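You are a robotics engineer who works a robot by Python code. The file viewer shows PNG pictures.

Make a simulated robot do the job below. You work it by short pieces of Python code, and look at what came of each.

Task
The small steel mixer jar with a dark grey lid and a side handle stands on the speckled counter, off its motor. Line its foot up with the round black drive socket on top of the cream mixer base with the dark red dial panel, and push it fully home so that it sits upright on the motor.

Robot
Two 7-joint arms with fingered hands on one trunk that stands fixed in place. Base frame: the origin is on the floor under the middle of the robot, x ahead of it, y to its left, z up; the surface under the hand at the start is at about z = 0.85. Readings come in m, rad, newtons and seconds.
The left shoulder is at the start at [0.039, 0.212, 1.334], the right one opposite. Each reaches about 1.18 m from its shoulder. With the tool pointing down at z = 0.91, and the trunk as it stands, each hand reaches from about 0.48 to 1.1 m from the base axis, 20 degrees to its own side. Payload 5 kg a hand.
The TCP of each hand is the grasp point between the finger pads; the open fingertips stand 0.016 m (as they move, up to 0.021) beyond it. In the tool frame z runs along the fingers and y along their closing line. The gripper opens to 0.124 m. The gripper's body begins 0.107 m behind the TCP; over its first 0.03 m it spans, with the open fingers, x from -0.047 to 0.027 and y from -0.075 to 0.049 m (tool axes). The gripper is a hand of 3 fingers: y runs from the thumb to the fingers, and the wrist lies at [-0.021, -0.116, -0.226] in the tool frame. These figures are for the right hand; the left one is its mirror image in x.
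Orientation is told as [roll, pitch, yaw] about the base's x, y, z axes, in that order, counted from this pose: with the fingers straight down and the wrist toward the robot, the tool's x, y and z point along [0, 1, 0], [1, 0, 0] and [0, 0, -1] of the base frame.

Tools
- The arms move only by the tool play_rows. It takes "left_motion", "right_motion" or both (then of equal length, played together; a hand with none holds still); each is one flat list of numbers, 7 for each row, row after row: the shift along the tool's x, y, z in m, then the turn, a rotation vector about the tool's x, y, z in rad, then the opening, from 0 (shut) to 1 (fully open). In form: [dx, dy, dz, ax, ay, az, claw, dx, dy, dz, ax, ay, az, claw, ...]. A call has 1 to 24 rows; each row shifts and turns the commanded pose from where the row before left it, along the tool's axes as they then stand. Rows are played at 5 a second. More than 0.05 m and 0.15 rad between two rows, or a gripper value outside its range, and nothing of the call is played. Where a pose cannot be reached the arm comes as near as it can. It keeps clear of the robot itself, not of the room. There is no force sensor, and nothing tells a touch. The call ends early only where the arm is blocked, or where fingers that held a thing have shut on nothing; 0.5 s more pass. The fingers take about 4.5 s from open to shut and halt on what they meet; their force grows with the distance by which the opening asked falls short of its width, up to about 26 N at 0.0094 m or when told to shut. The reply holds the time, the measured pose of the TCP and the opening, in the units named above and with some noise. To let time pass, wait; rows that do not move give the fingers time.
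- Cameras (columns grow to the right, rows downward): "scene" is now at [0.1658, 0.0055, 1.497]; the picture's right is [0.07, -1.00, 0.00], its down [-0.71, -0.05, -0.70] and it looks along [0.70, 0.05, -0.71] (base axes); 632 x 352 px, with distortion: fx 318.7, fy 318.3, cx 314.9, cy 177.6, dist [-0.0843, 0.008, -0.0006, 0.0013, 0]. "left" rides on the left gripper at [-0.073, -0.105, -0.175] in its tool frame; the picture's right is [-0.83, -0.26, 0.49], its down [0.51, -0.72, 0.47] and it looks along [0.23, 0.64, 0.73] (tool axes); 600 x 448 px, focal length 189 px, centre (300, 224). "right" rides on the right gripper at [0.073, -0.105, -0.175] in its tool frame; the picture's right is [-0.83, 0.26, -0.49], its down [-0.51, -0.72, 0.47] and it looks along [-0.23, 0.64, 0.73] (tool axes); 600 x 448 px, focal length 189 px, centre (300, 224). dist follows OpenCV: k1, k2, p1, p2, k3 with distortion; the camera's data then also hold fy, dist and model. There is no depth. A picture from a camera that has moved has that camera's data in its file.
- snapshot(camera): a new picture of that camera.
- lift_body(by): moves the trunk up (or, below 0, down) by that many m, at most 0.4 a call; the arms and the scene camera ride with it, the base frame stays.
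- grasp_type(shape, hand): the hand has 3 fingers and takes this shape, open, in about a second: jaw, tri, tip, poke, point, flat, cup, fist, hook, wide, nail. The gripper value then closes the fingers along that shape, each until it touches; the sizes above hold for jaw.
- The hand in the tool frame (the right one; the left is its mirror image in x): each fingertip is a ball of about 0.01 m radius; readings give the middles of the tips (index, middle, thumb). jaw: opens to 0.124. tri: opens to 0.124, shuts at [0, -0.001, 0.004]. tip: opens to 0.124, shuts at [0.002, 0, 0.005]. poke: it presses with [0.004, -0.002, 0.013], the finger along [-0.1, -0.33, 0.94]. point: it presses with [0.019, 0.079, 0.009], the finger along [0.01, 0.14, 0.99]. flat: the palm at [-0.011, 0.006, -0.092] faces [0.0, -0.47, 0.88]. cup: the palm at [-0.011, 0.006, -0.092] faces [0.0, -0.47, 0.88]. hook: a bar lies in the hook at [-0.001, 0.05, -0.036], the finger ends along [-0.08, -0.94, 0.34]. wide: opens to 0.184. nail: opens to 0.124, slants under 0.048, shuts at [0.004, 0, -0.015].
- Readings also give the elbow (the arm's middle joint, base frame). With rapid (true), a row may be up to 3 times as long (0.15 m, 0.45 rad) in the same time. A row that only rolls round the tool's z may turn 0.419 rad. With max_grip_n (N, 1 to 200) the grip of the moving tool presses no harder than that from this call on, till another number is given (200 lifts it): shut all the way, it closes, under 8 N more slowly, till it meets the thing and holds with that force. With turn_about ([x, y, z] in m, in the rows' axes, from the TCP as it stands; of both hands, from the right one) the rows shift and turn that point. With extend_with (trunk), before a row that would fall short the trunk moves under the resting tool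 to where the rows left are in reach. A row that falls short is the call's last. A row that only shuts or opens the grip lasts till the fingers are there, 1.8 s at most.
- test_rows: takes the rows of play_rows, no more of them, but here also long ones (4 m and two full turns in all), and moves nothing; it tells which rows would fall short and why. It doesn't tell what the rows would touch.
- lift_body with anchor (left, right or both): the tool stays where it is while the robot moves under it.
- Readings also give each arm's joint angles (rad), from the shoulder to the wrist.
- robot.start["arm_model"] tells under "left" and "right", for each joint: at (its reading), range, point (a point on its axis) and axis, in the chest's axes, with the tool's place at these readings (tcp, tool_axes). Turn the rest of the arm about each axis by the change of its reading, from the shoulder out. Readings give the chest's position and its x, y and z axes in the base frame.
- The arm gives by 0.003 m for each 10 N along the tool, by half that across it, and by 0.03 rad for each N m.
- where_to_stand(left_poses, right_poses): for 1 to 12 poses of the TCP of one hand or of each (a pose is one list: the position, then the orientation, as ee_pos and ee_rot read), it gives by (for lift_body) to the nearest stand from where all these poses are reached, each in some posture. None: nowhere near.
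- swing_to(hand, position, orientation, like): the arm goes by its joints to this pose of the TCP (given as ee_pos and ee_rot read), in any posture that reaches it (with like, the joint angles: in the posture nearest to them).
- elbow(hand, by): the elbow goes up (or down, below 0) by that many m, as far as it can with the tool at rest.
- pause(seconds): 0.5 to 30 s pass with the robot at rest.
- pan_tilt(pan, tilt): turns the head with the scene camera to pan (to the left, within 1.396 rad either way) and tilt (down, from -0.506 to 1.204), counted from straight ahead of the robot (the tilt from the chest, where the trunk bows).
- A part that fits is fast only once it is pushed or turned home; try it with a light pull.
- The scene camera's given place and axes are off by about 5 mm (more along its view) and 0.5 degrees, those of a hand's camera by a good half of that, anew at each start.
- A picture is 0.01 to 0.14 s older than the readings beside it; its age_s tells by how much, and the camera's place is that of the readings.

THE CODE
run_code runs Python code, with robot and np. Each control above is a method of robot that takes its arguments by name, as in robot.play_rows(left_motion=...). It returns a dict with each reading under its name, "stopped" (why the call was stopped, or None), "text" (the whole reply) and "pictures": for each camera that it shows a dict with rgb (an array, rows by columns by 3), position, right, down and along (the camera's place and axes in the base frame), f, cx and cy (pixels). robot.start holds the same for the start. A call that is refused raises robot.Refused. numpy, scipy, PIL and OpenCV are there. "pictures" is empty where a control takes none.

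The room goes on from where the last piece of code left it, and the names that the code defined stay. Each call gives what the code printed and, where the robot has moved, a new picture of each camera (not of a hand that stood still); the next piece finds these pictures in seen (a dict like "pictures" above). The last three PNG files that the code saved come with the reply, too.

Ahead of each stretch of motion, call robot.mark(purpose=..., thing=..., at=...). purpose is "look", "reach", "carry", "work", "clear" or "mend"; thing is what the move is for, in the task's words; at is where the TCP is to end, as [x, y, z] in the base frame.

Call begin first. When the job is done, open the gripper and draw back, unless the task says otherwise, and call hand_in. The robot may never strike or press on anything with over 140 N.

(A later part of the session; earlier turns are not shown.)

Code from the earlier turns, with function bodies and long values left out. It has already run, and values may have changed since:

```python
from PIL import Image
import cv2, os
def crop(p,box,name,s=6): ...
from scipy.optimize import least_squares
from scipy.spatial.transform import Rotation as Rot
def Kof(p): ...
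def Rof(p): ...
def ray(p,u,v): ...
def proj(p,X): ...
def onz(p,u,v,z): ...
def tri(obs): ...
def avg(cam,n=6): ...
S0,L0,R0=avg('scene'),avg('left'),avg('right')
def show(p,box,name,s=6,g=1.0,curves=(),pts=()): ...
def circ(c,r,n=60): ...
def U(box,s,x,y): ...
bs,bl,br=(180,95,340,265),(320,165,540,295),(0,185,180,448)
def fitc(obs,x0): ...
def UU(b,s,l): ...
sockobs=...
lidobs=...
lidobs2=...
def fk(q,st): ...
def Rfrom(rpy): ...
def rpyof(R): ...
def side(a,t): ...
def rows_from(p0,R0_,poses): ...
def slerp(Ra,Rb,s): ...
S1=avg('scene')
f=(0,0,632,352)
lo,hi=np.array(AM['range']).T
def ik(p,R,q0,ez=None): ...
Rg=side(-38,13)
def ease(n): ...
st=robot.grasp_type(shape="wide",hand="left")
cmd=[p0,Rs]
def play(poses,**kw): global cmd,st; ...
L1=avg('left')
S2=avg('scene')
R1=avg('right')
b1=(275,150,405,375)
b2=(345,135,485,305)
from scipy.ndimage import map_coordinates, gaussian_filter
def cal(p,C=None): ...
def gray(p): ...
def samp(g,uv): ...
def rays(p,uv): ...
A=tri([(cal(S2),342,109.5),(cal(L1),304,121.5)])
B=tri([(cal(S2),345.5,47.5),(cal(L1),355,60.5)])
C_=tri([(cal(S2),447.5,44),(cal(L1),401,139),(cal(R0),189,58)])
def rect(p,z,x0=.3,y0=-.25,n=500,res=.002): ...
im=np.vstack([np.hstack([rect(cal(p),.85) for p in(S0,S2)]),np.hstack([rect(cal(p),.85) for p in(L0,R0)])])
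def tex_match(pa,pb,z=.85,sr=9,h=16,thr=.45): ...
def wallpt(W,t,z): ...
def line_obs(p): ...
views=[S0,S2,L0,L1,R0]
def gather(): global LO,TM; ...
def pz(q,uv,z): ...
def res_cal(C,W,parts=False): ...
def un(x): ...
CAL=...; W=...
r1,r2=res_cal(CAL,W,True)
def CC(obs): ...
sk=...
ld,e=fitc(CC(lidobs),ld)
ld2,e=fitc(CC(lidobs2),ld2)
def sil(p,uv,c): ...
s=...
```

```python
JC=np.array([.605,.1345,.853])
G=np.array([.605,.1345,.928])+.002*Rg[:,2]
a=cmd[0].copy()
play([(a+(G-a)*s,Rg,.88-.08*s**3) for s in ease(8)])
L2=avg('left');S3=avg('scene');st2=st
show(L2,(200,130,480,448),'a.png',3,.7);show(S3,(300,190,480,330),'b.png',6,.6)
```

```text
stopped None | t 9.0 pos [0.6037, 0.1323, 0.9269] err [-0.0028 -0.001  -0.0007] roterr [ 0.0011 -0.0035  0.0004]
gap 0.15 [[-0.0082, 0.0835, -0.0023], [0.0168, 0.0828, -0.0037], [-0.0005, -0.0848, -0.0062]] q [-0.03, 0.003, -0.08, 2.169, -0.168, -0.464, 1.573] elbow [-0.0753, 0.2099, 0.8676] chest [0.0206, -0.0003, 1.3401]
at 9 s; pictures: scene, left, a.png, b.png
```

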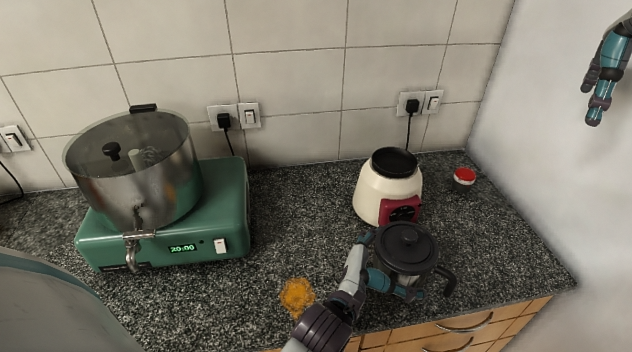

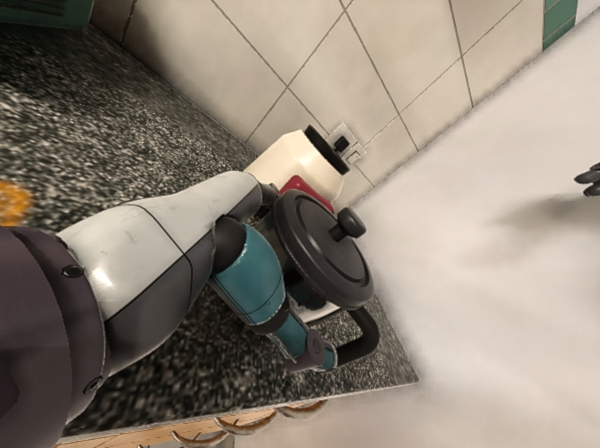

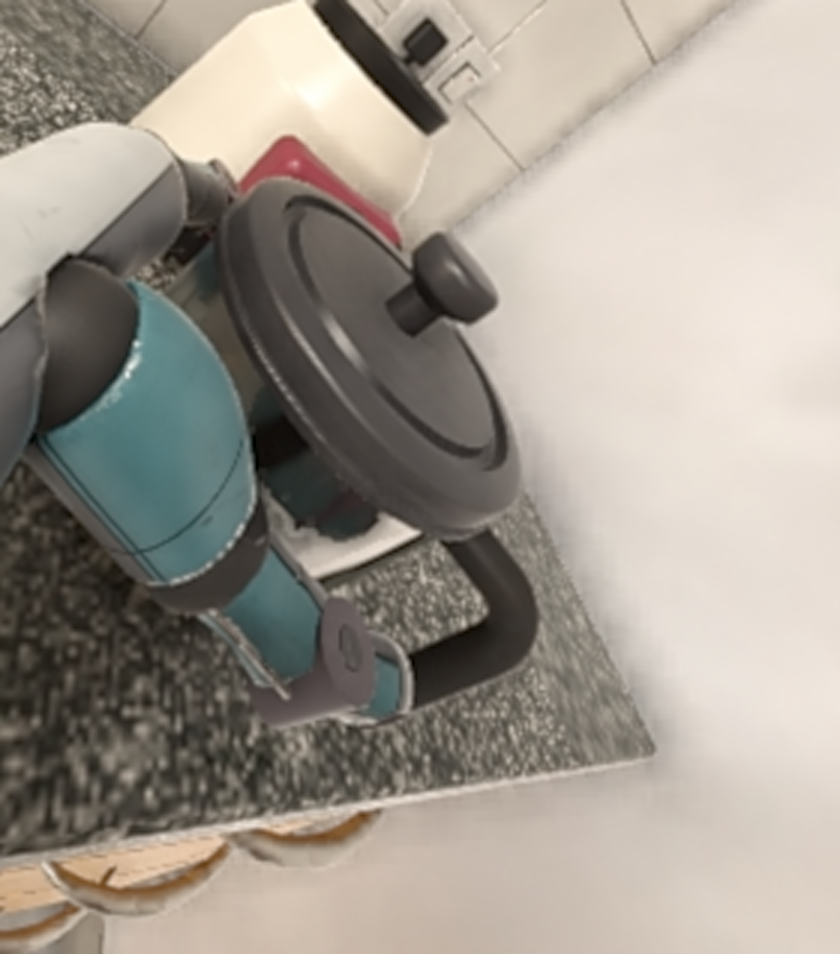

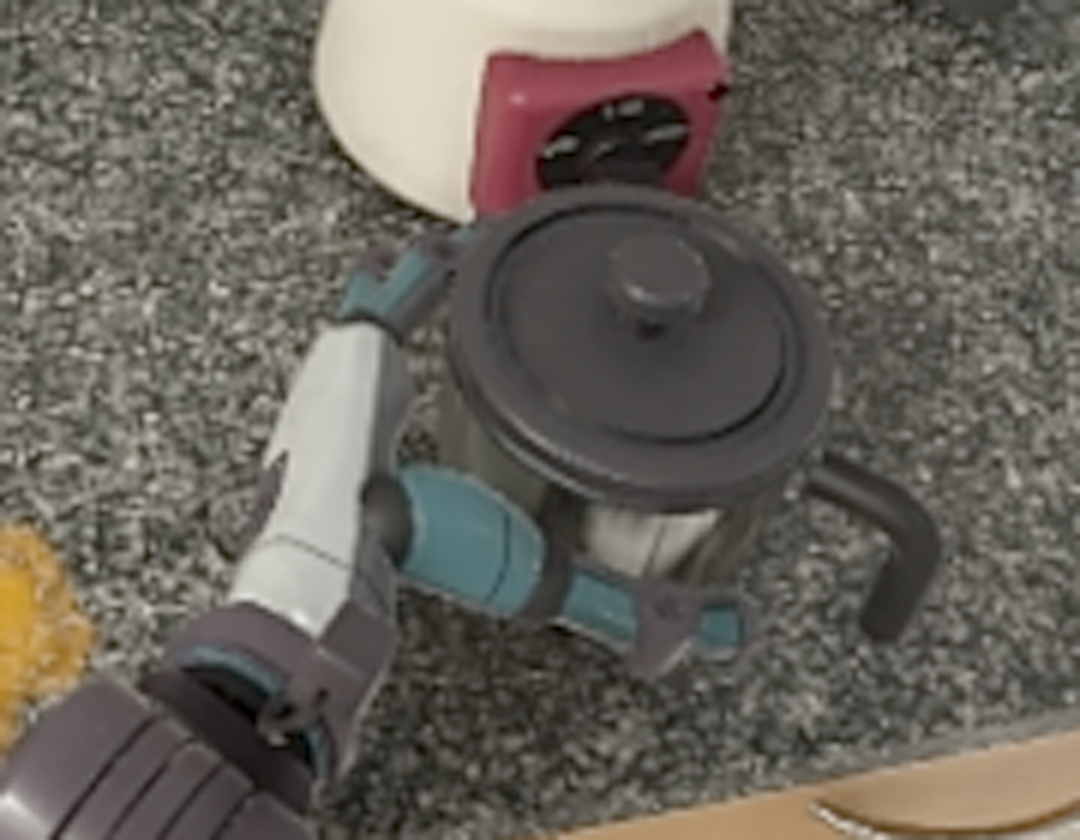

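```python
G2=G+np.array([.003,0,.0005])
play([((G+G2)/2,Rg,.76),(G2,Rg,.72),(G2,Rg,0.0),(G2,Rg,0.0)])
L3=avg('left');S4=avg('scene');st3=st
for p,n in[(L2,'left'),(L3,'left'),(S3,'scene'),(S4,'scene')]:p['cam']=n
show(L3,(200,130,480,448),'a.png',3,.7);show(S4,(300,190,480,330),'b.png',6,.6)
```

```text
stopped None | t 10.8 pos [0.6094, 0.133, 0.9262] err [-0.0001 -0.0003 -0.0019] roterr [ 0.0011 -0.0035  0.0004]
gap 0.1209 [[-0.0084, 0.0727, 0.0014], [0.0152, 0.0704, 0.0049], [0.0004, -0.0694, 0.0031]] q [-0.021, 0.003, -0.079, 2.162, -0.166, -0.464, 1.573] elbow [-0.0724, 0.2079, 0.8674] chest [0.0205, -0.0005, 1.3401]
at 11 s; pictures: scene, left, a.png, b.png
```

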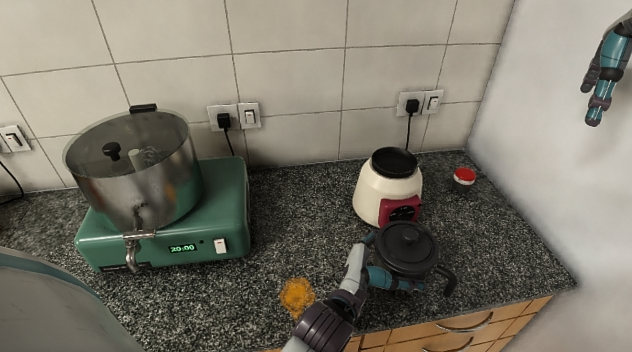

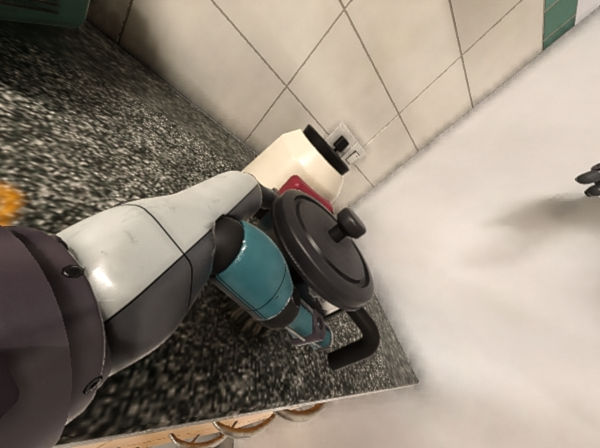

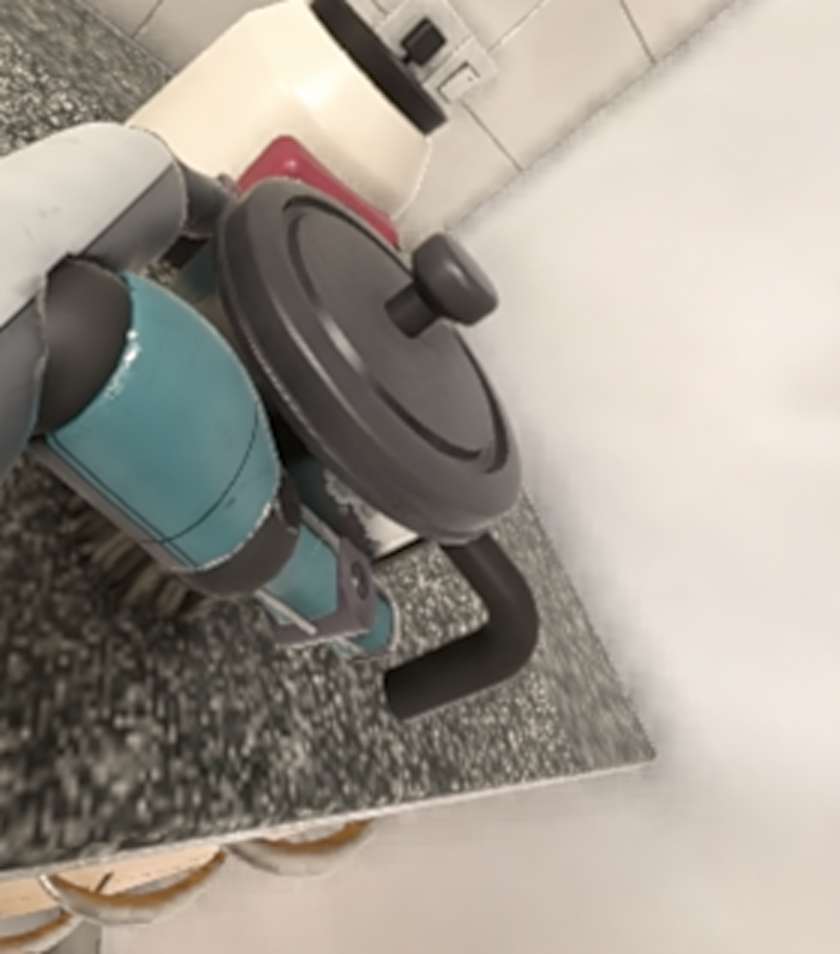

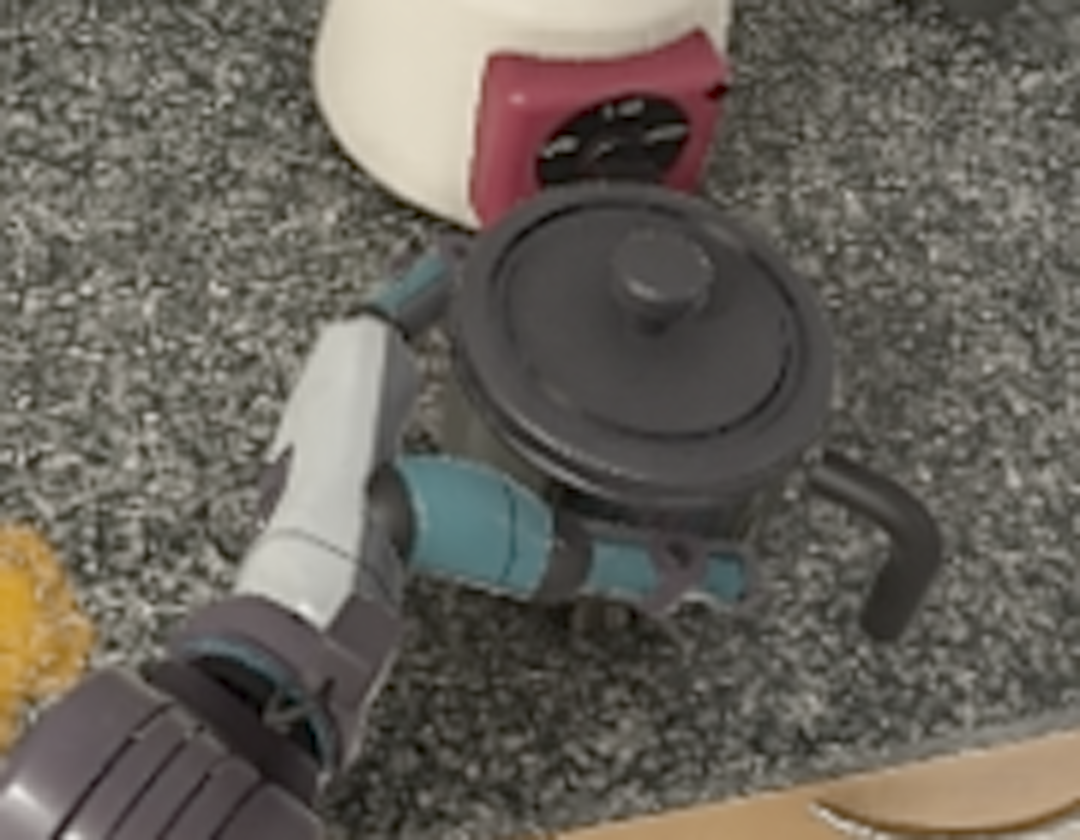

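```python
robot.mark(purpose="carry",thing="small steel mixer jar",at=[.798,.259,1.105])
def bez(P,s):
    P=[np.array(p,float) for p in P]
    while len(P)>1:P=[a+(b-a)*s for a,b in zip(P,P[1:])]
    return P[0]
mid=G2+[.035,.028,.18]
leg=[(bez([G2,G2+[-.003,0,.10],G2+[0,.003,.15],mid],s),Rg,0) for s in ease(11)]
t=robot.test_rows(left_motion=rows_from(*cmd,leg));print(t['text'])
if 'every row' in t['text']:
    play(leg)
def look():
    o=[avg(c) for c in('scene','left','right')]
    for p,n in zip(o,('scene','left','right')):p['cam']=n
    return o
S5,L4,R4=look();st4=st
show(L4,(200,130,480,448),'a.png',3,.7);show(S5,(310,110,490,270),'b.png',6,.6);show(R4,(0,185,180,448),'c.png',3,.6)
```

```text
every row is in reach
left fingertips at the last pose, as now bent (base frame): [[0.691, 0.217, 1.115], [0.689, 0.216, 1.092], [0.604, 0.105, 1.107]]
stopped None | t 13.3 pos [0.6447, 0.1628, 1.1074] err [ 0.0002  0.0015 -0.0007] roterr [ 0.0042  0.0004 -0.0016]
gap 0.1203 [[-0.0084, 0.0727, 0.0014], [0.016, 0.0709, 0.0049], [0.0011, -0.0699, 0.0023]] q [0.265, 0.253, -0.136, 2.386, -0.11, -0.969, 1.759] elbow [0.0641, 0.3259, 0.8672] chest [0.0207, -0.0003, 1.3405]
at 13 s; pictures: scene, left, a.png, b.png, c.png
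```

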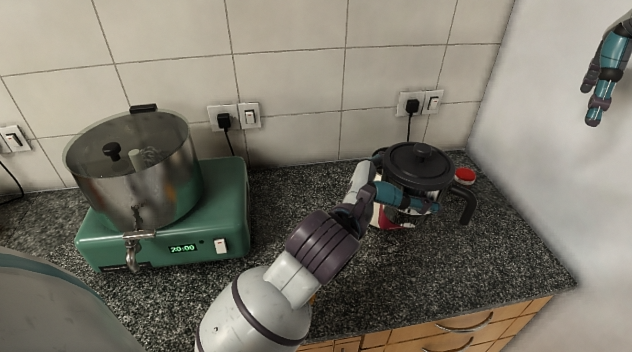

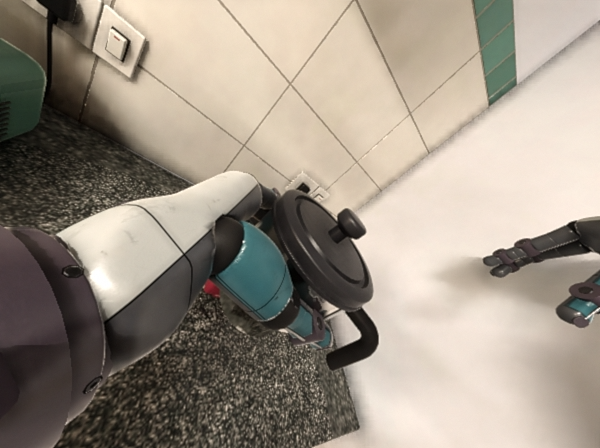

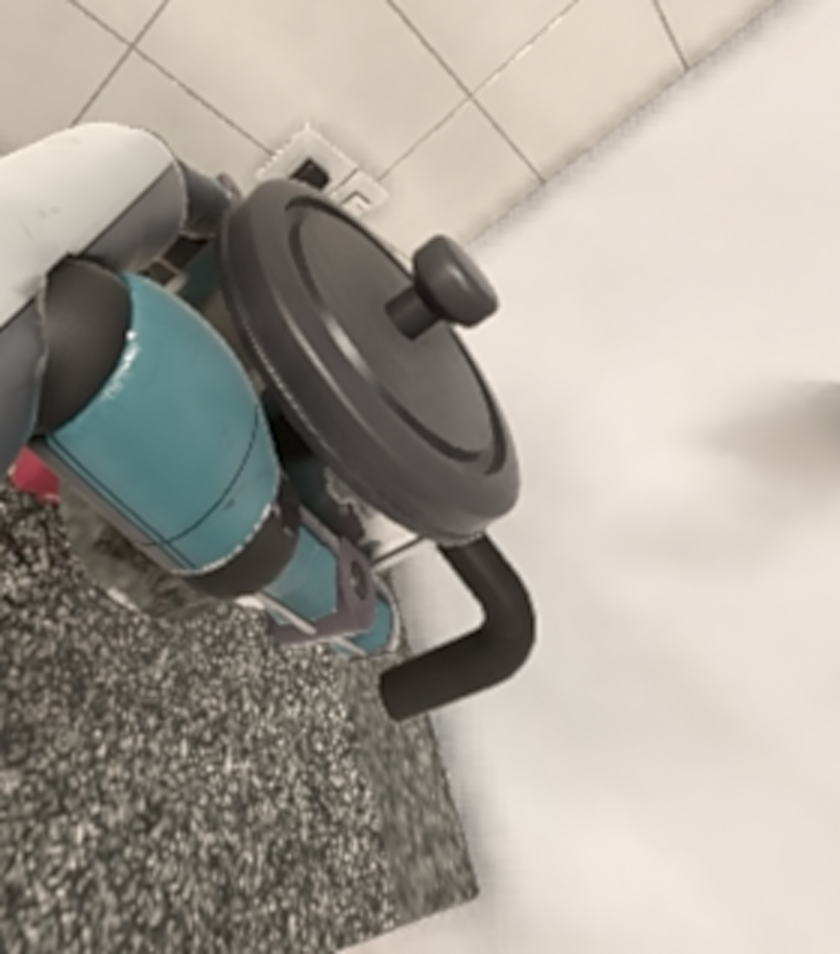

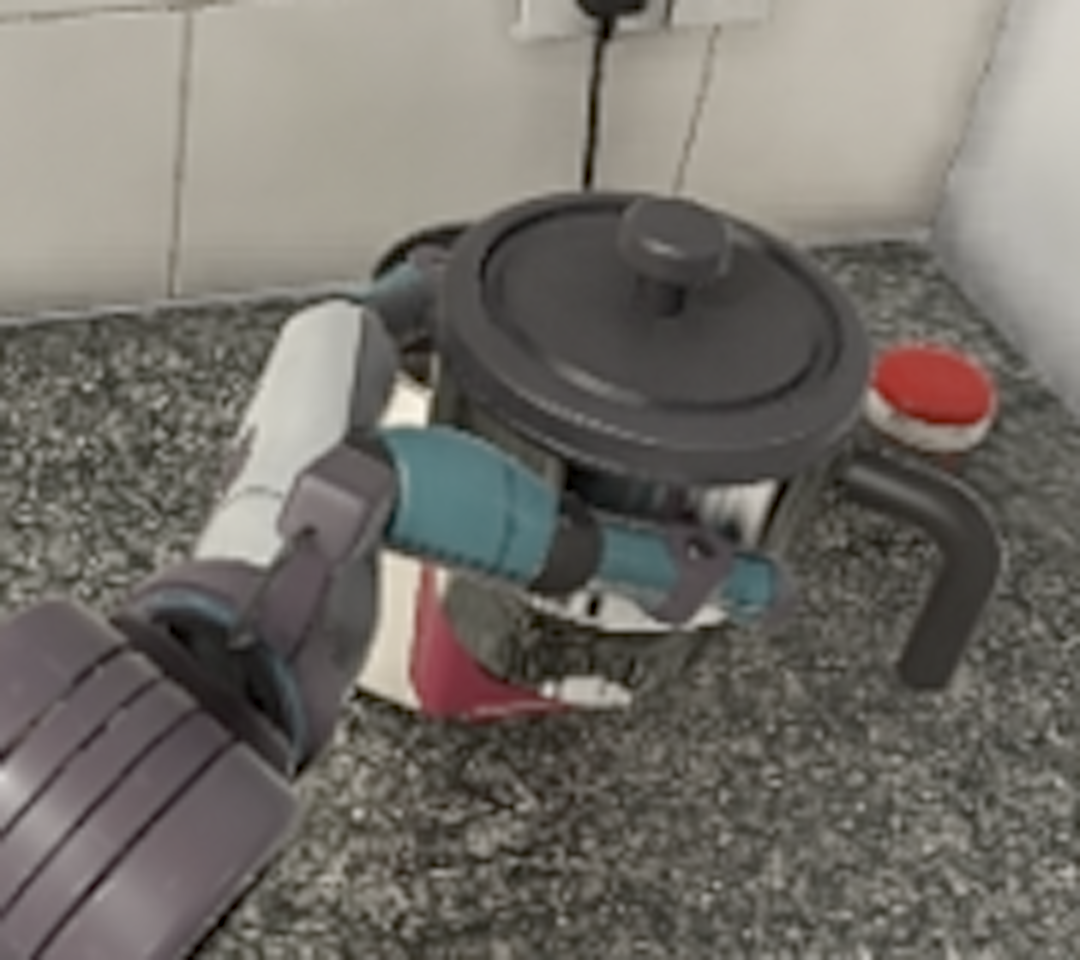

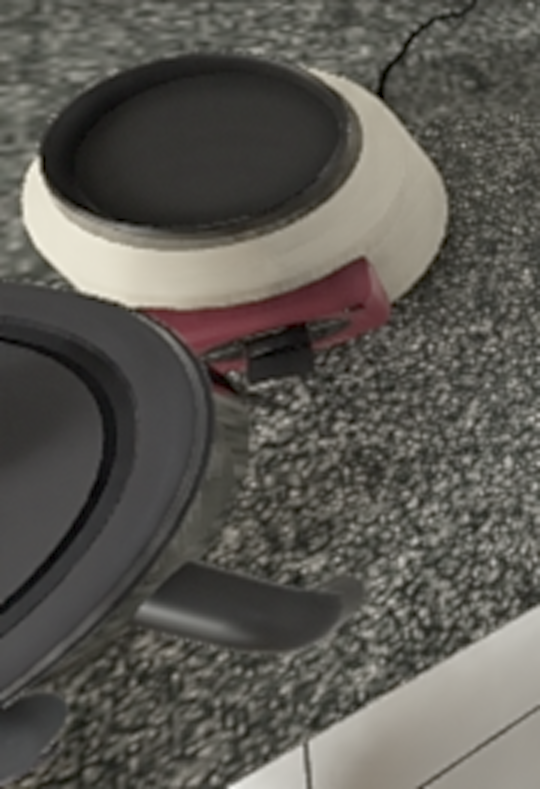

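```python
def dcounter(X):
    s=(X[0]+X[1])*.7071;return np.hypot(max(0,.405-s),max(0,X[2]-.853))
for a in(-38,-25):
  for dz in(0,.03,.05,.07,.09):
    q=np.array(st['left_joint angles']);q,e,pts=ik(mid,Rg,q+[0,.1*(dz>0),0,0,0,0,0],ez=.867+dz);e0=pts[3]
    for s in np.linspace(.2,1,5):q,e,pts=ik(mid+(np.array([.798,.259,1.115])-mid)*s,slerp(Rg,side(a,13),s),q)
    q,e,pts=ik(np.array([.798,.259,1.08]),side(a,13),q);el,wr=pts[3],pts[5]
    print(a,dz,e0.round(3),'->',el.round(3),'counter',round(dcounter(el),3),round(dcounter(el+.4*(wr-el)),3),'tap',round(np.linalg.norm(el-[.236,.548,.99]),3),round(np.linalg.norm(el+.4*(wr-el)-[.27,.56,1.0]),3),'grinder',round(np.linalg.norm(el+.5*(wr-el)-[.42,.47,.965]),3))
show(S2,(90,180,200,290),'a.png',8,.6)
# in-hand pose from edges, relative to L2 (jar at rest)
def plane_hit(q,uv,P0,n):
    o,d=rays(q,uv);return o+d*(((P0-o)@n)/(d@n))[:,None]
bh=(200,130,480,448);q2=cal(L2);g2=gray(L2)
def poly(l,step=2.):
    P=np.array(UU(bh,3,l));o=[]
    for a,b in zip(P,P[1:]):
        n=max(1,int(np.linalg.norm(b-a)/step));o+=[a+(b-a)*k/n for k in range(n)]
    return np.array(o)
gy_,gx_=np.gradient(gaussian_filter(g2,.8));EP=[]
vn=np.r_[(JC-q2['position'])[:2],0]
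for l,P0,n in[([(440,233),(470,250),(496,290),(495,305),(470,323),(447,318)],JC,vn),([(416,250),(440,233)],JC,vn),
 ([(460,340),(490,385),(513,440),(521,480),(512,505),(498,520)],[0,0,.979],[0,0,1.]),([(250,190),(280,179),(310,186),(350,215),(400,262)],[0,0,.979],[0,0,1.]),
 ([(500,540),(528,585),(538,625),(525,660),(490,682),(440,704)],JC,[1.,0,0]),([(455,555),(482,595),(487,625),(460,640),(425,655)],JC,[1.,0,0])]:
    for u in poly(l):
        N=np.array([samp(gx_,u[None])[0],samp(gy_,u[None])[0]]);N/=np.linalg.norm(N);EP.append((u,N,plane_hit(q2,[u],np.array(P0),np.array(n))[0]))
def edge(g,u,N,w=3):
    o=np.arange(-w,w+.01,.1);T=N[::-1]*[1,-1];pr=np.mean([samp(g,u+o[:,None]*N+k*T) for k in(-1,0,1)],0);d=np.gradient(gaussian_filter(pr,4));return o[d.argmax()]
def inhand(L,x=np.zeros(6)):
    g=gray(L);c0=JC+[0,0,.073];X=np.array([e[2] for e in EP]);Nn=np.array([e[1] for e in EP]);u0=np.array([e[0] for e in EP])
    e0=np.array([edge(g2,u,N,2) for u,N,_ in EP])
    pm=lambda x:proj(q2,Rot.from_rotvec(x[3:]).apply(X-c0)+c0+x[:3])
    for w in(3.5,2):
        um=pm(x)+e0[:,None]*Nn;ue=np.array([u+N*edge(g,u,N,w) for u,N in zip(um,Nn)])
        s=least_squares(lambda x:np.r_[(((ue-pm(x))*Nn).sum(1)-e0)/.3,x[:3]/.004,x[3:]/.05],x,loss='soft_l1',x_scale=.001);x=s.x
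    return x,np.median(abs(s.fun))*.3
def jarpose(L):
    x,e=inhand(L);q=cal(L);M=Rof(q).T@Rof(q2);c0=JC+[0,0,.073];Rj=M@Rot.from_rotvec(x[3:]).as_matrix()
    c=M@(c0+x[:3]-q2['position'])+q['position'];print('in hand',x,round(e,2),'foot',c-.073*Rj[:,2],'axis',Rj[:,2]);return c-.073*Rj[:,2],Rj
jarpose(L3);F,Rj=jarpose(L4)
def jcurves(F,Rj):return [F+circ([0,0,h],r)@Rj.T for h,r in[(0,.05),(.1246,.0656),(.134,.05),(.158,.014)]]
show(cal(S5),(310,110,490,270),'b.png',6,.6,jcurves(F,Rj));show(cal(L4),bh,'c.png',3,.6,jcurves(F,Rj))
```

```text
-38 0 [0.063 0.316 0.867] -> [0.165 0.379 0.903] counter 0.054 0.133 tap 0.203 0.216 grinder 0.148
-38 0.03 [0.08  0.403 0.897] -> [0.167 0.448 0.937] counter 0.084 0.153 tap 0.133 0.176 grinder 0.126
-38 0.05 [0.091 0.441 0.917] -> [0.171 0.477 0.957] counter 0.104 0.165 tap 0.102 0.161 grinder 0.12
-38 0.07 [0.103 0.472 0.937] -> [0.175 0.499 0.976] counter 0.123 0.176 tap 0.08 0.151 grinder 0.118
-38 0.09 [0.114 0.497 0.957] -> [0.179 0.518 0.993] counter 0.14 0.187 tap 0.064 0.145 grinder 0.118
-25 0 [0.063 0.316 0.867] -> [0.169 0.289 0.879] counter 0.085 0.119 tap 0.289 0.293 grinder 0.213
-25 0.03 [0.08  0.403 0.897] -> [0.174 0.372 0.903] counter 0.053 0.133 tap 0.206 0.243 grinder 0.176
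-25 0.05 [0.091 0.441 0.917] -> [0.178 0.408 0.92 ] counter 0.067 0.143 tap 0.167 0.223 grinder 0.161
-25 0.07 [0.103 0.472 0.937] -> [0.184 0.438 0.937] counter 0.084 0.153 tap 0.133 0.206 grinder 0.15
-25 0.09 [0.114 0.497 0.957] -> [0.19  0.462 0.954] counter 0.101 0.164 tap 0.104 0.194 grinder 0.143
in hand [-0.0014 -0.0002 -0.     -0.0004  0.0008 -0.0121] 0.08 foot [0.6055 0.1341 0.8522] axis [0.001 0.    1.   ]
in hand [-0.0022  0.0001 -0.0002  0.0099  0.0057 -0.0122] 0.16 foot [0.6397 0.166  1.0322] axis [ 0.0085 -0.0122  0.9999]
at 13 s; pictures: a.png, b.png, c.png
```

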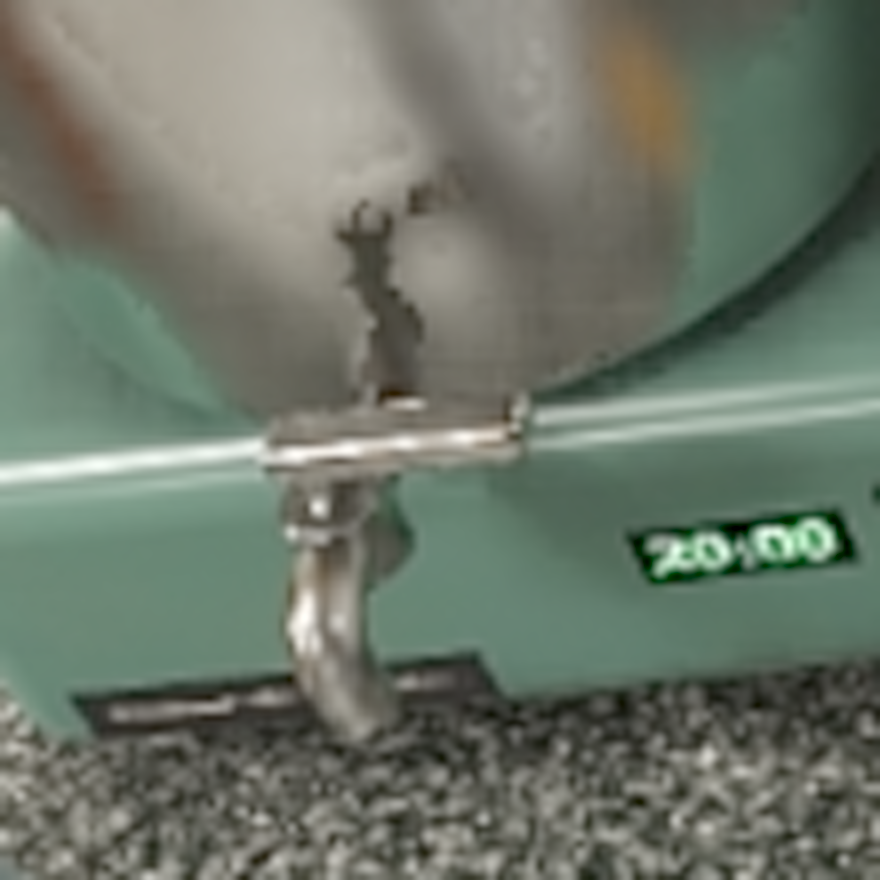

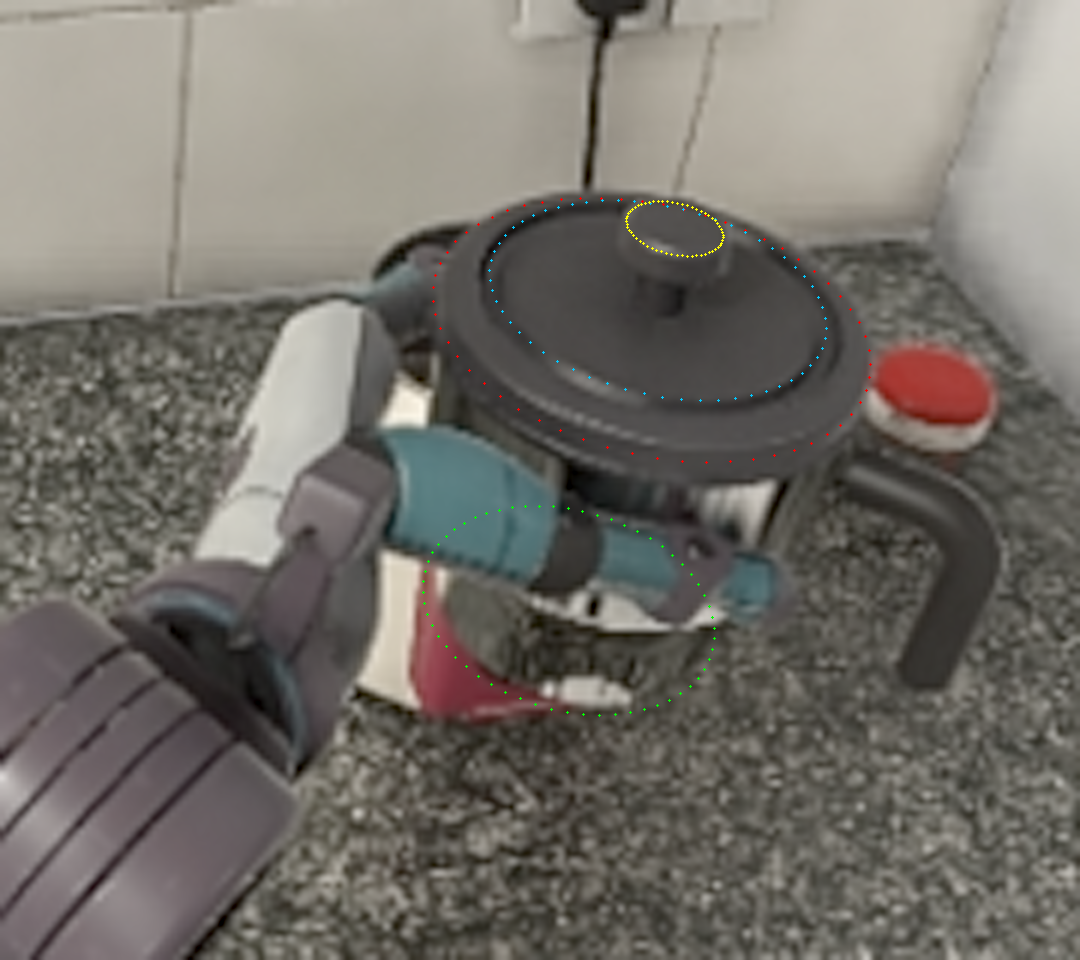

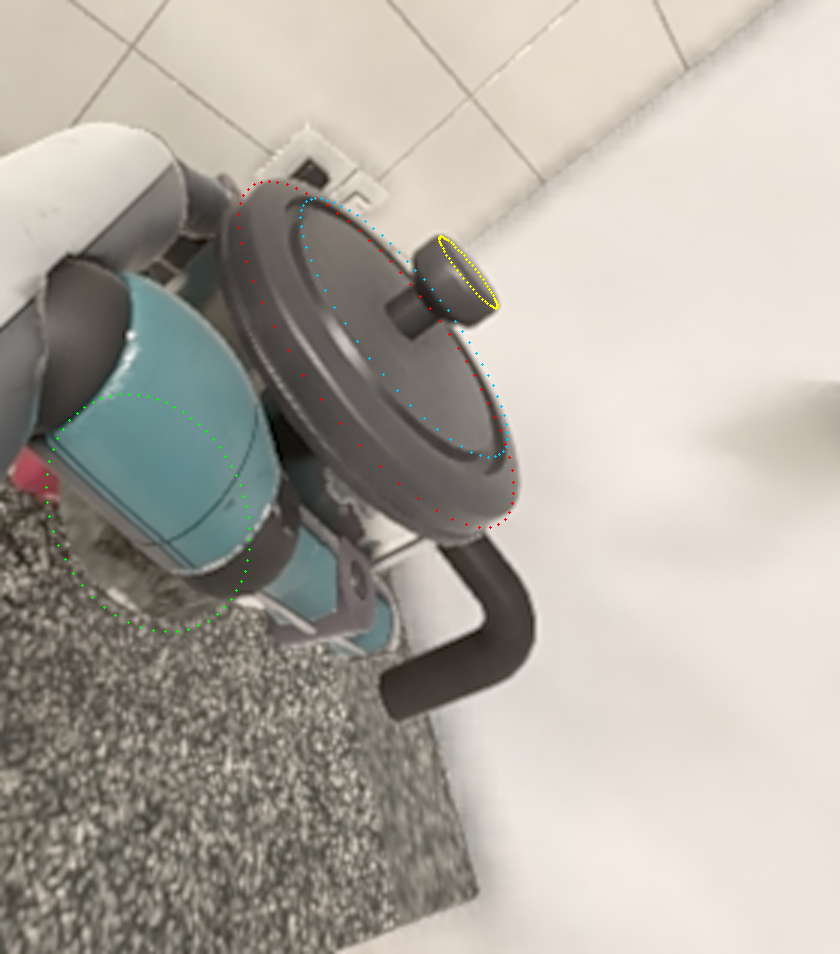

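```python
q=np.array(st3['left_joint angles'])
for p,R,g in leg:q,e,pts=ik(p,R,q)
print('model elbow',pts[3],'real',st['left_elbow'])
def armcurves(q):
    _,_,pts=fk(q,st);el,wr=pts[3],pts[5];ax=wr-pts[4];ax/=np.linalg.norm(ax);R=Rot.align_vectors([ax],[[0,0,1]])[0]
    return [R.apply(circ([0,0,0],r))+wr-ax*d for d,r in[(0,.04),(.1,.04),(.15,.07),(.2,.075),(.25,.07),(.3,.045)]]+[el+circ([0,0,0],.06)]
show(cal(S1),f,'a.png',2,.7,armcurves(robot.start['left_joint angles']));show(cal(S5),f,'b.png',2,.7,armcurves(st['left_joint angles']))
lo[1]=0
for a in(-20,-15,-10,0):
    q=np.array(st['left_joint angles'])
    for s in np.linspace(.1,1,10):q,e,pts=ik(mid+(np.array([.798,.259,1.115])-mid)*s,slerp(Rg,side(a,13),s),q)
    e1=pts[3]
    q,e,pts=ik(np.array([.798,.259,1.08]),side(a,13),q);el,wr=pts[3],pts[5];ax=wr-pts[4];ax/=np.linalg.norm(ax)
    print(a,q.round(2),e1.round(3),round(dcounter(e1),3),el.round(3),round(dcounter(el),3),[round(dcounter(wr-ax*d),3) for d in(.2,.25,.3,.35)])
```

```text
model elbow [0.0563 0.2477 0.8567] real [0.0641, 0.3259, 0.8672]
-20 [ 0.49  0.12 -0.05  2.01 -0.39 -0.91  1.87] [0.192 0.269 0.884] 0.084 [0.173 0.265 0.877] 0.099 [np.float64(0.138), np.float64(0.109), np.float64(0.08), np.float64(0.059)]
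-15 [ 0.5   0.05 -0.05  2.   -0.52 -0.94  1.91] [0.196 0.238 0.882] 0.102 [0.176 0.235 0.875] 0.116 [np.float64(0.138), np.float64(0.108), np.float64(0.082), np.float64(0.07)]
-10 [ 0.51  0.   -0.06  1.98 -0.66 -0.97  1.97] [0.201 0.209 0.883] 0.119 [0.181 0.209 0.876] 0.131 [np.float64(0.138), np.float64(0.109), np.float64(0.088), np.float64(0.082)]
0 [ 0.55  0.   -0.15  1.93 -0.89 -1.12  2.17] [0.217 0.206 0.889] 0.112 [0.199 0.208 0.882] 0.121 [np.float64(0.141), np.float64(0.112), np.float64(0.091), np.float64(0.081)]
at 13 s; pictures: a.png, b.png
```

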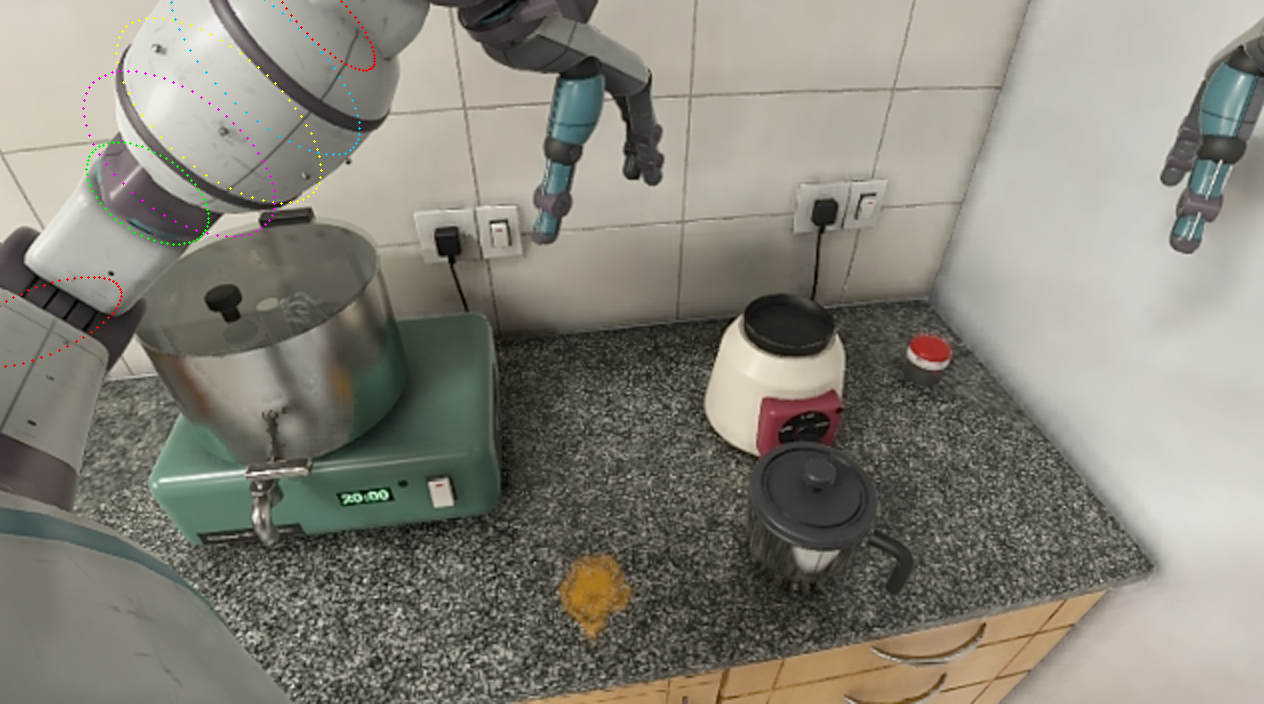

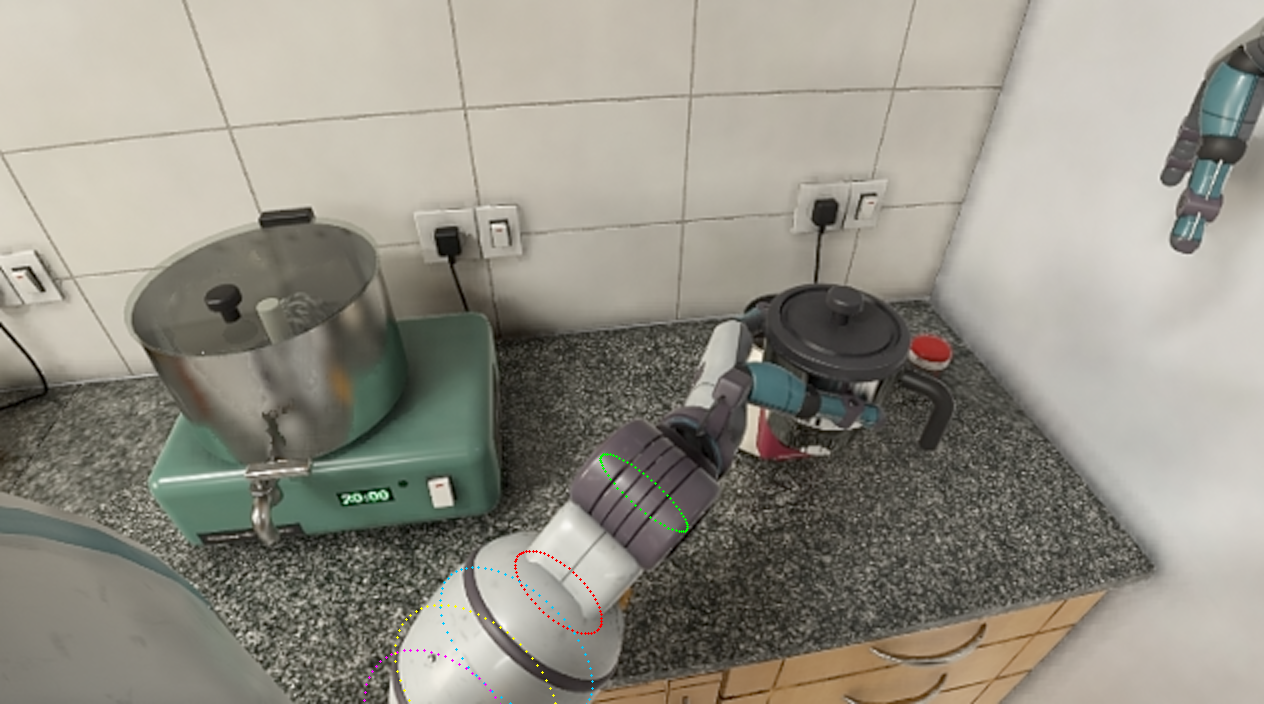

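```python
stk=st
for dx in(0,-.03):
  st=dict(stk);st['chest position']=np.array(stk['chest position'])+[dx,0,.043]
  for a in(-38,-32):
    q=np.array(st['left_joint angles'])
    for s in np.linspace(0,1,10):q,e,pts=ik(mid+(np.array([.798,.259,1.115])-mid)*s,slerp(Rg,side(a,13),s),q)
    e1=pts[3]
    q,e,pts=ik(np.array([.798,.259,1.08]),side(a,13),q);el,wr=pts[3],pts[5];ax=wr-pts[4];ax/=np.linalg.norm(ax)
    print(dx,a,q.round(2),e1.round(3),el.round(3),round(dcounter(el),3),[float(round(dcounter(wr-ax*d),3)) for d in(.2,.25,.3,.35)])
st=stk
# subpixel refit of the socket from its outline against the cream body and the wall
def sock_edges(p,z,r,a0,a1):
    q=cal(p);g=gray(p);b=np.arctan2(*(sk[:2]-q['position'][:2])[::-1]);t=b+np.radians(np.linspace(a0,a1,15));D=np.c_[np.cos(t),np.sin(t),0*t]
    X=np.r_[sk[:2],z]+r*D;uv=proj(q,X);T=proj(q,X+.001*np.c_[-D[:,1],D[:,0],0*t])-uv;N=T[:,::-1]*[1,-1];N/=np.linalg.norm(N,axis=1)[:,None];N*=np.sign(((proj(q,X+.001*D)-uv)*N).sum(1))[:,None]
    return q,np.array([u+n*edge(g,u,n,2) for u,n in zip(uv,N)]),N,D
obs=[(0,sock_edges(S2,1.027,.056,-60,75)),(0,sock_edges(S0,1.027,.056,-55,75)),(0,sock_edges(L1,1.027,.056,-92,92)),(0,sock_edges(L2,1.027,.056,-92,92)),(0,sock_edges(L1,1.027,.056,85,92)),(0,sock_edges(L1,1.027,.056,-92,-85)),(0,sock_edges(L2,1.027,.056,85,92)),(0,sock_edges(L2,1.027,.056,-92,-85)),(0,sock_edges(R0,1.027,.056,-45,70)),(0,sock_edges(L0,1.027,.056,-60,60)),
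(1,sock_edges(S2,1.013,.054,100,260)),(1,sock_edges(S0,1.013,.054,100,260)),(1,sock_edges(L1,1.013,.054,100,260)),(1,sock_edges(L2,1.013,.054,100,260)),(1,sock_edges(L0,1.013,.054,100,260)),(1,sock_edges(R0,1.013,.053,130,230))]
def fs(x):return np.concatenate([((proj(q,np.r_[x[:2],x[2+k]]+x[4+k]*D)-uv)*N).sum(1) for k,(q,uv,N,D) in obs])
s=least_squares(fs,[*sk[:2],1.027,1.013,.056,.054],loss='soft_l1',f_scale=.3,x_scale=.001);print(s.x,np.median(abs(s.fun)),s.fun.reshape(-1,15).mean(1).round(2));sk2=s.x
```

```text
0 -38 [ 0.45  0.38 -0.09  1.93  0.07 -0.68  1.76] [0.161 0.392 0.95 ] [0.147 0.385 0.943] 0.095 [0.168, 0.146, 0.124, 0.102]
0 -32 [ 0.44  0.27 -0.06  1.95 -0.09 -0.73  1.79] [0.162 0.346 0.934] [0.147 0.338 0.928] 0.097 [0.161, 0.137, 0.113, 0.089]
-0.03 -38 [ 0.51  0.37 -0.1   1.86  0.08 -0.66  1.75] [0.157 0.387 0.956] [0.144 0.38  0.949] 0.102 [0.171, 0.149, 0.128, 0.106]
-0.03 -32 [ 0.5   0.27 -0.07  1.87 -0.09 -0.71  1.79] [0.158 0.342 0.94 ] [0.143 0.334 0.934] 0.105 [0.163, 0.14, 0.117, 0.093]
[0.795  0.2595 1.0287 1.013  0.0558 0.0549] 0.17671394501522958 [-0.4  -0.06 -0.11 -0.02  0.33  0.04  0.14  0.01  0.13  0.41 -0.34 -0.19
  0.06  0.18  0.18  0.31]
at 13 s; pictures: none, as the robot has not moved
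```

```python
st=robot.lift_body(by=0.04);print(st['text'])
S6,L5,R5=look();F,Rj=jarpose(L5)
pm=np.array(st['left_ee_pos']);Rm=Rfrom(st['left_ee_rot'])
print(robot.test_rows(left_motion=[0,0,0,0,0,0,0])['text'],pm+np.array(st['left_fingertips'])@Rm.T)
```

```text
time_s: 14.5
left_ee_pos: [0.6462, 0.1613, 1.1483]
left_ee_rot: [-1.349, -0.004, 0.908]
left_finger_gap: 0.12
left_shape: wide
left_fingertips: [[-0.0069, 0.0724, 0.0017], [0.0156, 0.0702, 0.005], [-0.0001, -0.0708, 0.0021]]
left_joint angles: [0.164, -0.157, 0.073, 2.318, 0.058, -0.942, 1.23]
left_elbow: [0.0561, 0.1397, 0.9047]
right_ee_pos: [0.8091, -0.0585, 1.3261]
right_ee_rot: [-0.001, 0.0, 0.002]
right_finger_gap: 0.1235
right_shape: jaw
right_fingertips: [[0.0093, 0.0707, 0.0037], [-0.0155, 0.072, 0.0061], [0.0001, -0.0722, 0.0015]]
right_joint angles: [1.405, 0.276, -0.658, 1.517, 0.585, -1.854, 0.639]
right_elbow: [0.4585, -0.3177, 1.2615]
trunk travel left (down, up): [-0.559, 0.005]
chest position: [-0.0085, -0.0005, 1.3774]
chest axes: [[0.9899, 0.0, -0.1419], [0.0, 1.0, 0.0004], [0.1419, -0.0004, 0.9899]]
head pan, tilt: [0.621, 0.702]
in hand [-0.0027 -0.0006 -0.0003  0.0069  0.0108 -0.0125] 0.21 foot [0.6431 0.1632 1.0737] axis [ 0.0064 -0.0067  1.    ]
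every row is in reach
left fingertips at the last pose, as now bent (base frame): [[0.692, 0.216, 1.154], [0.688, 0.216, 1.131], [0.603, 0.105, 1.147]] [[0.6932 0.2164 1.1549]
 [0.6906 0.2158 1.1323]
 [0.6043 0.1042 1.1477]]
at 14 s; pictures: scene, right, left
```

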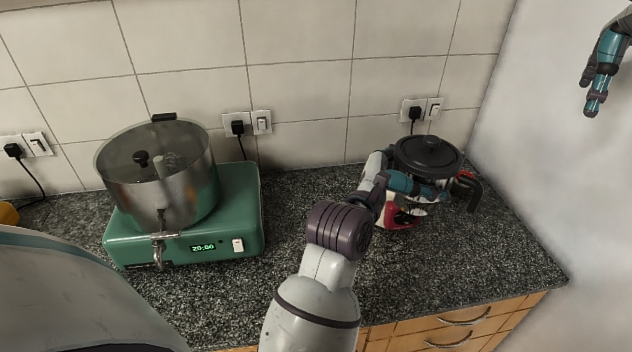

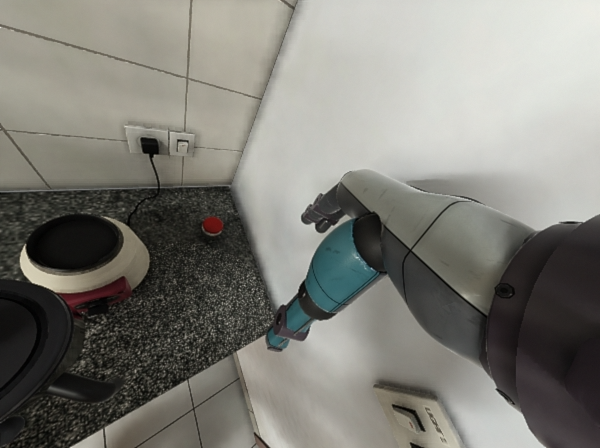

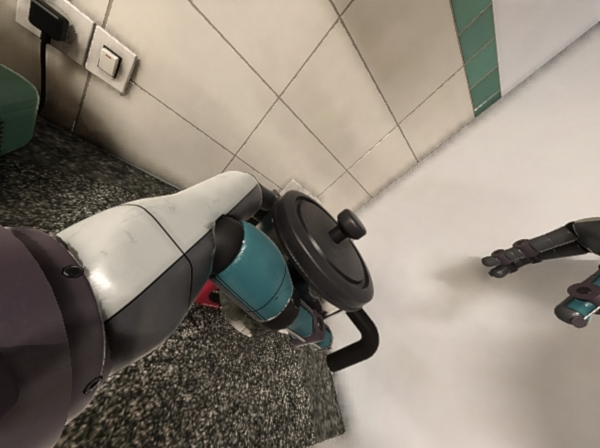

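```python
cmd=[mid+[0,0,.04],Rg.copy()]
SC=np.array([.7953,.2595])
def target(F,Rj,z):
    pm=np.array(st['left_ee_pos']);Rm=Rfrom(st['left_ee_rot'])
    C=Rot.from_rotvec(np.cross(Rj[:,2],[0,0,1])).as_matrix()
    return np.r_[SC,z]+C@(pm-F),C@Rm
H,RH=target(F,Rj,1.036);a=cmd[0].copy();print(H,Rot.from_matrix(RH@Rg.T).as_rotvec())
leg=[(bez([a,a+(H-a)*[.5,.5,0],H+[-.01,-.006,.028],H],s),slerp(Rg,RH,s),0) for s in ease(14)]
leg.append(leg[-1])
t=robot.test_rows(left_motion=rows_from(*cmd,leg));print(t['text'])
if 'every row' in t['text']:
    robot.mark(purpose="carry",thing="small steel mixer jar",at=[float(x) for x in H])
    play(leg)
S7,L6,R6=look();F,Rj=jarpose(L6)
bS=(335,90,475,230);bR=(0,150,170,330)
def jc(F,Rj):return [circ([*SC,1.028],.056)]+[F+circ([0,0,h],r)@Rj.T for h,r in[(0,.045),(.1246,.0656),(.158,.014)]]
def show3(S,L,R,cv=()):
    show(cal(S),bS,'a.png',7,.6,cv);show(cal(L),(195,180,395,385),'b.png',5,.6,cv);show(cal(R),bR,'c.png',5,.6,cv)
show3(S7,L6,R6,jc(F,Rj))
```

```text
[0.7979 0.2581 1.1106] [-0.0067 -0.0129  0.0004]
every row is in reach
left fingertips at the last pose, as now bent (base frame): [[0.845, 0.313, 1.117], [0.842, 0.312, 1.094], [0.756, 0.202, 1.109]]
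stopped None | t 17.8 pos [0.7988, 0.2578, 1.1091] err [ 0.0009 -0.0003 -0.0015] roterr [ 0.0009  0.0071 -0.001 ]
gap 0.1191 [[-0.0069, 0.0721, 0.0022], [0.0167, 0.0704, 0.0049], [0.0011, -0.0712, 0.0015]] q [0.386, 0.257, -0.003, 1.885, 0.161, -0.73, 1.555] elbow [0.1578, 0.333, 0.9374] chest [-0.0118, 0.0002, 1.3765]
in hand [-0.0047 -0.0009 -0.0006  0.0162  0.0042  0.0201] 0.34 foot [0.7926 0.2597 1.033 ] axis [ 0.0009 -0.0093  1.    ]
at 18 s; pictures: scene, left, a.png, b.png, c.png
```

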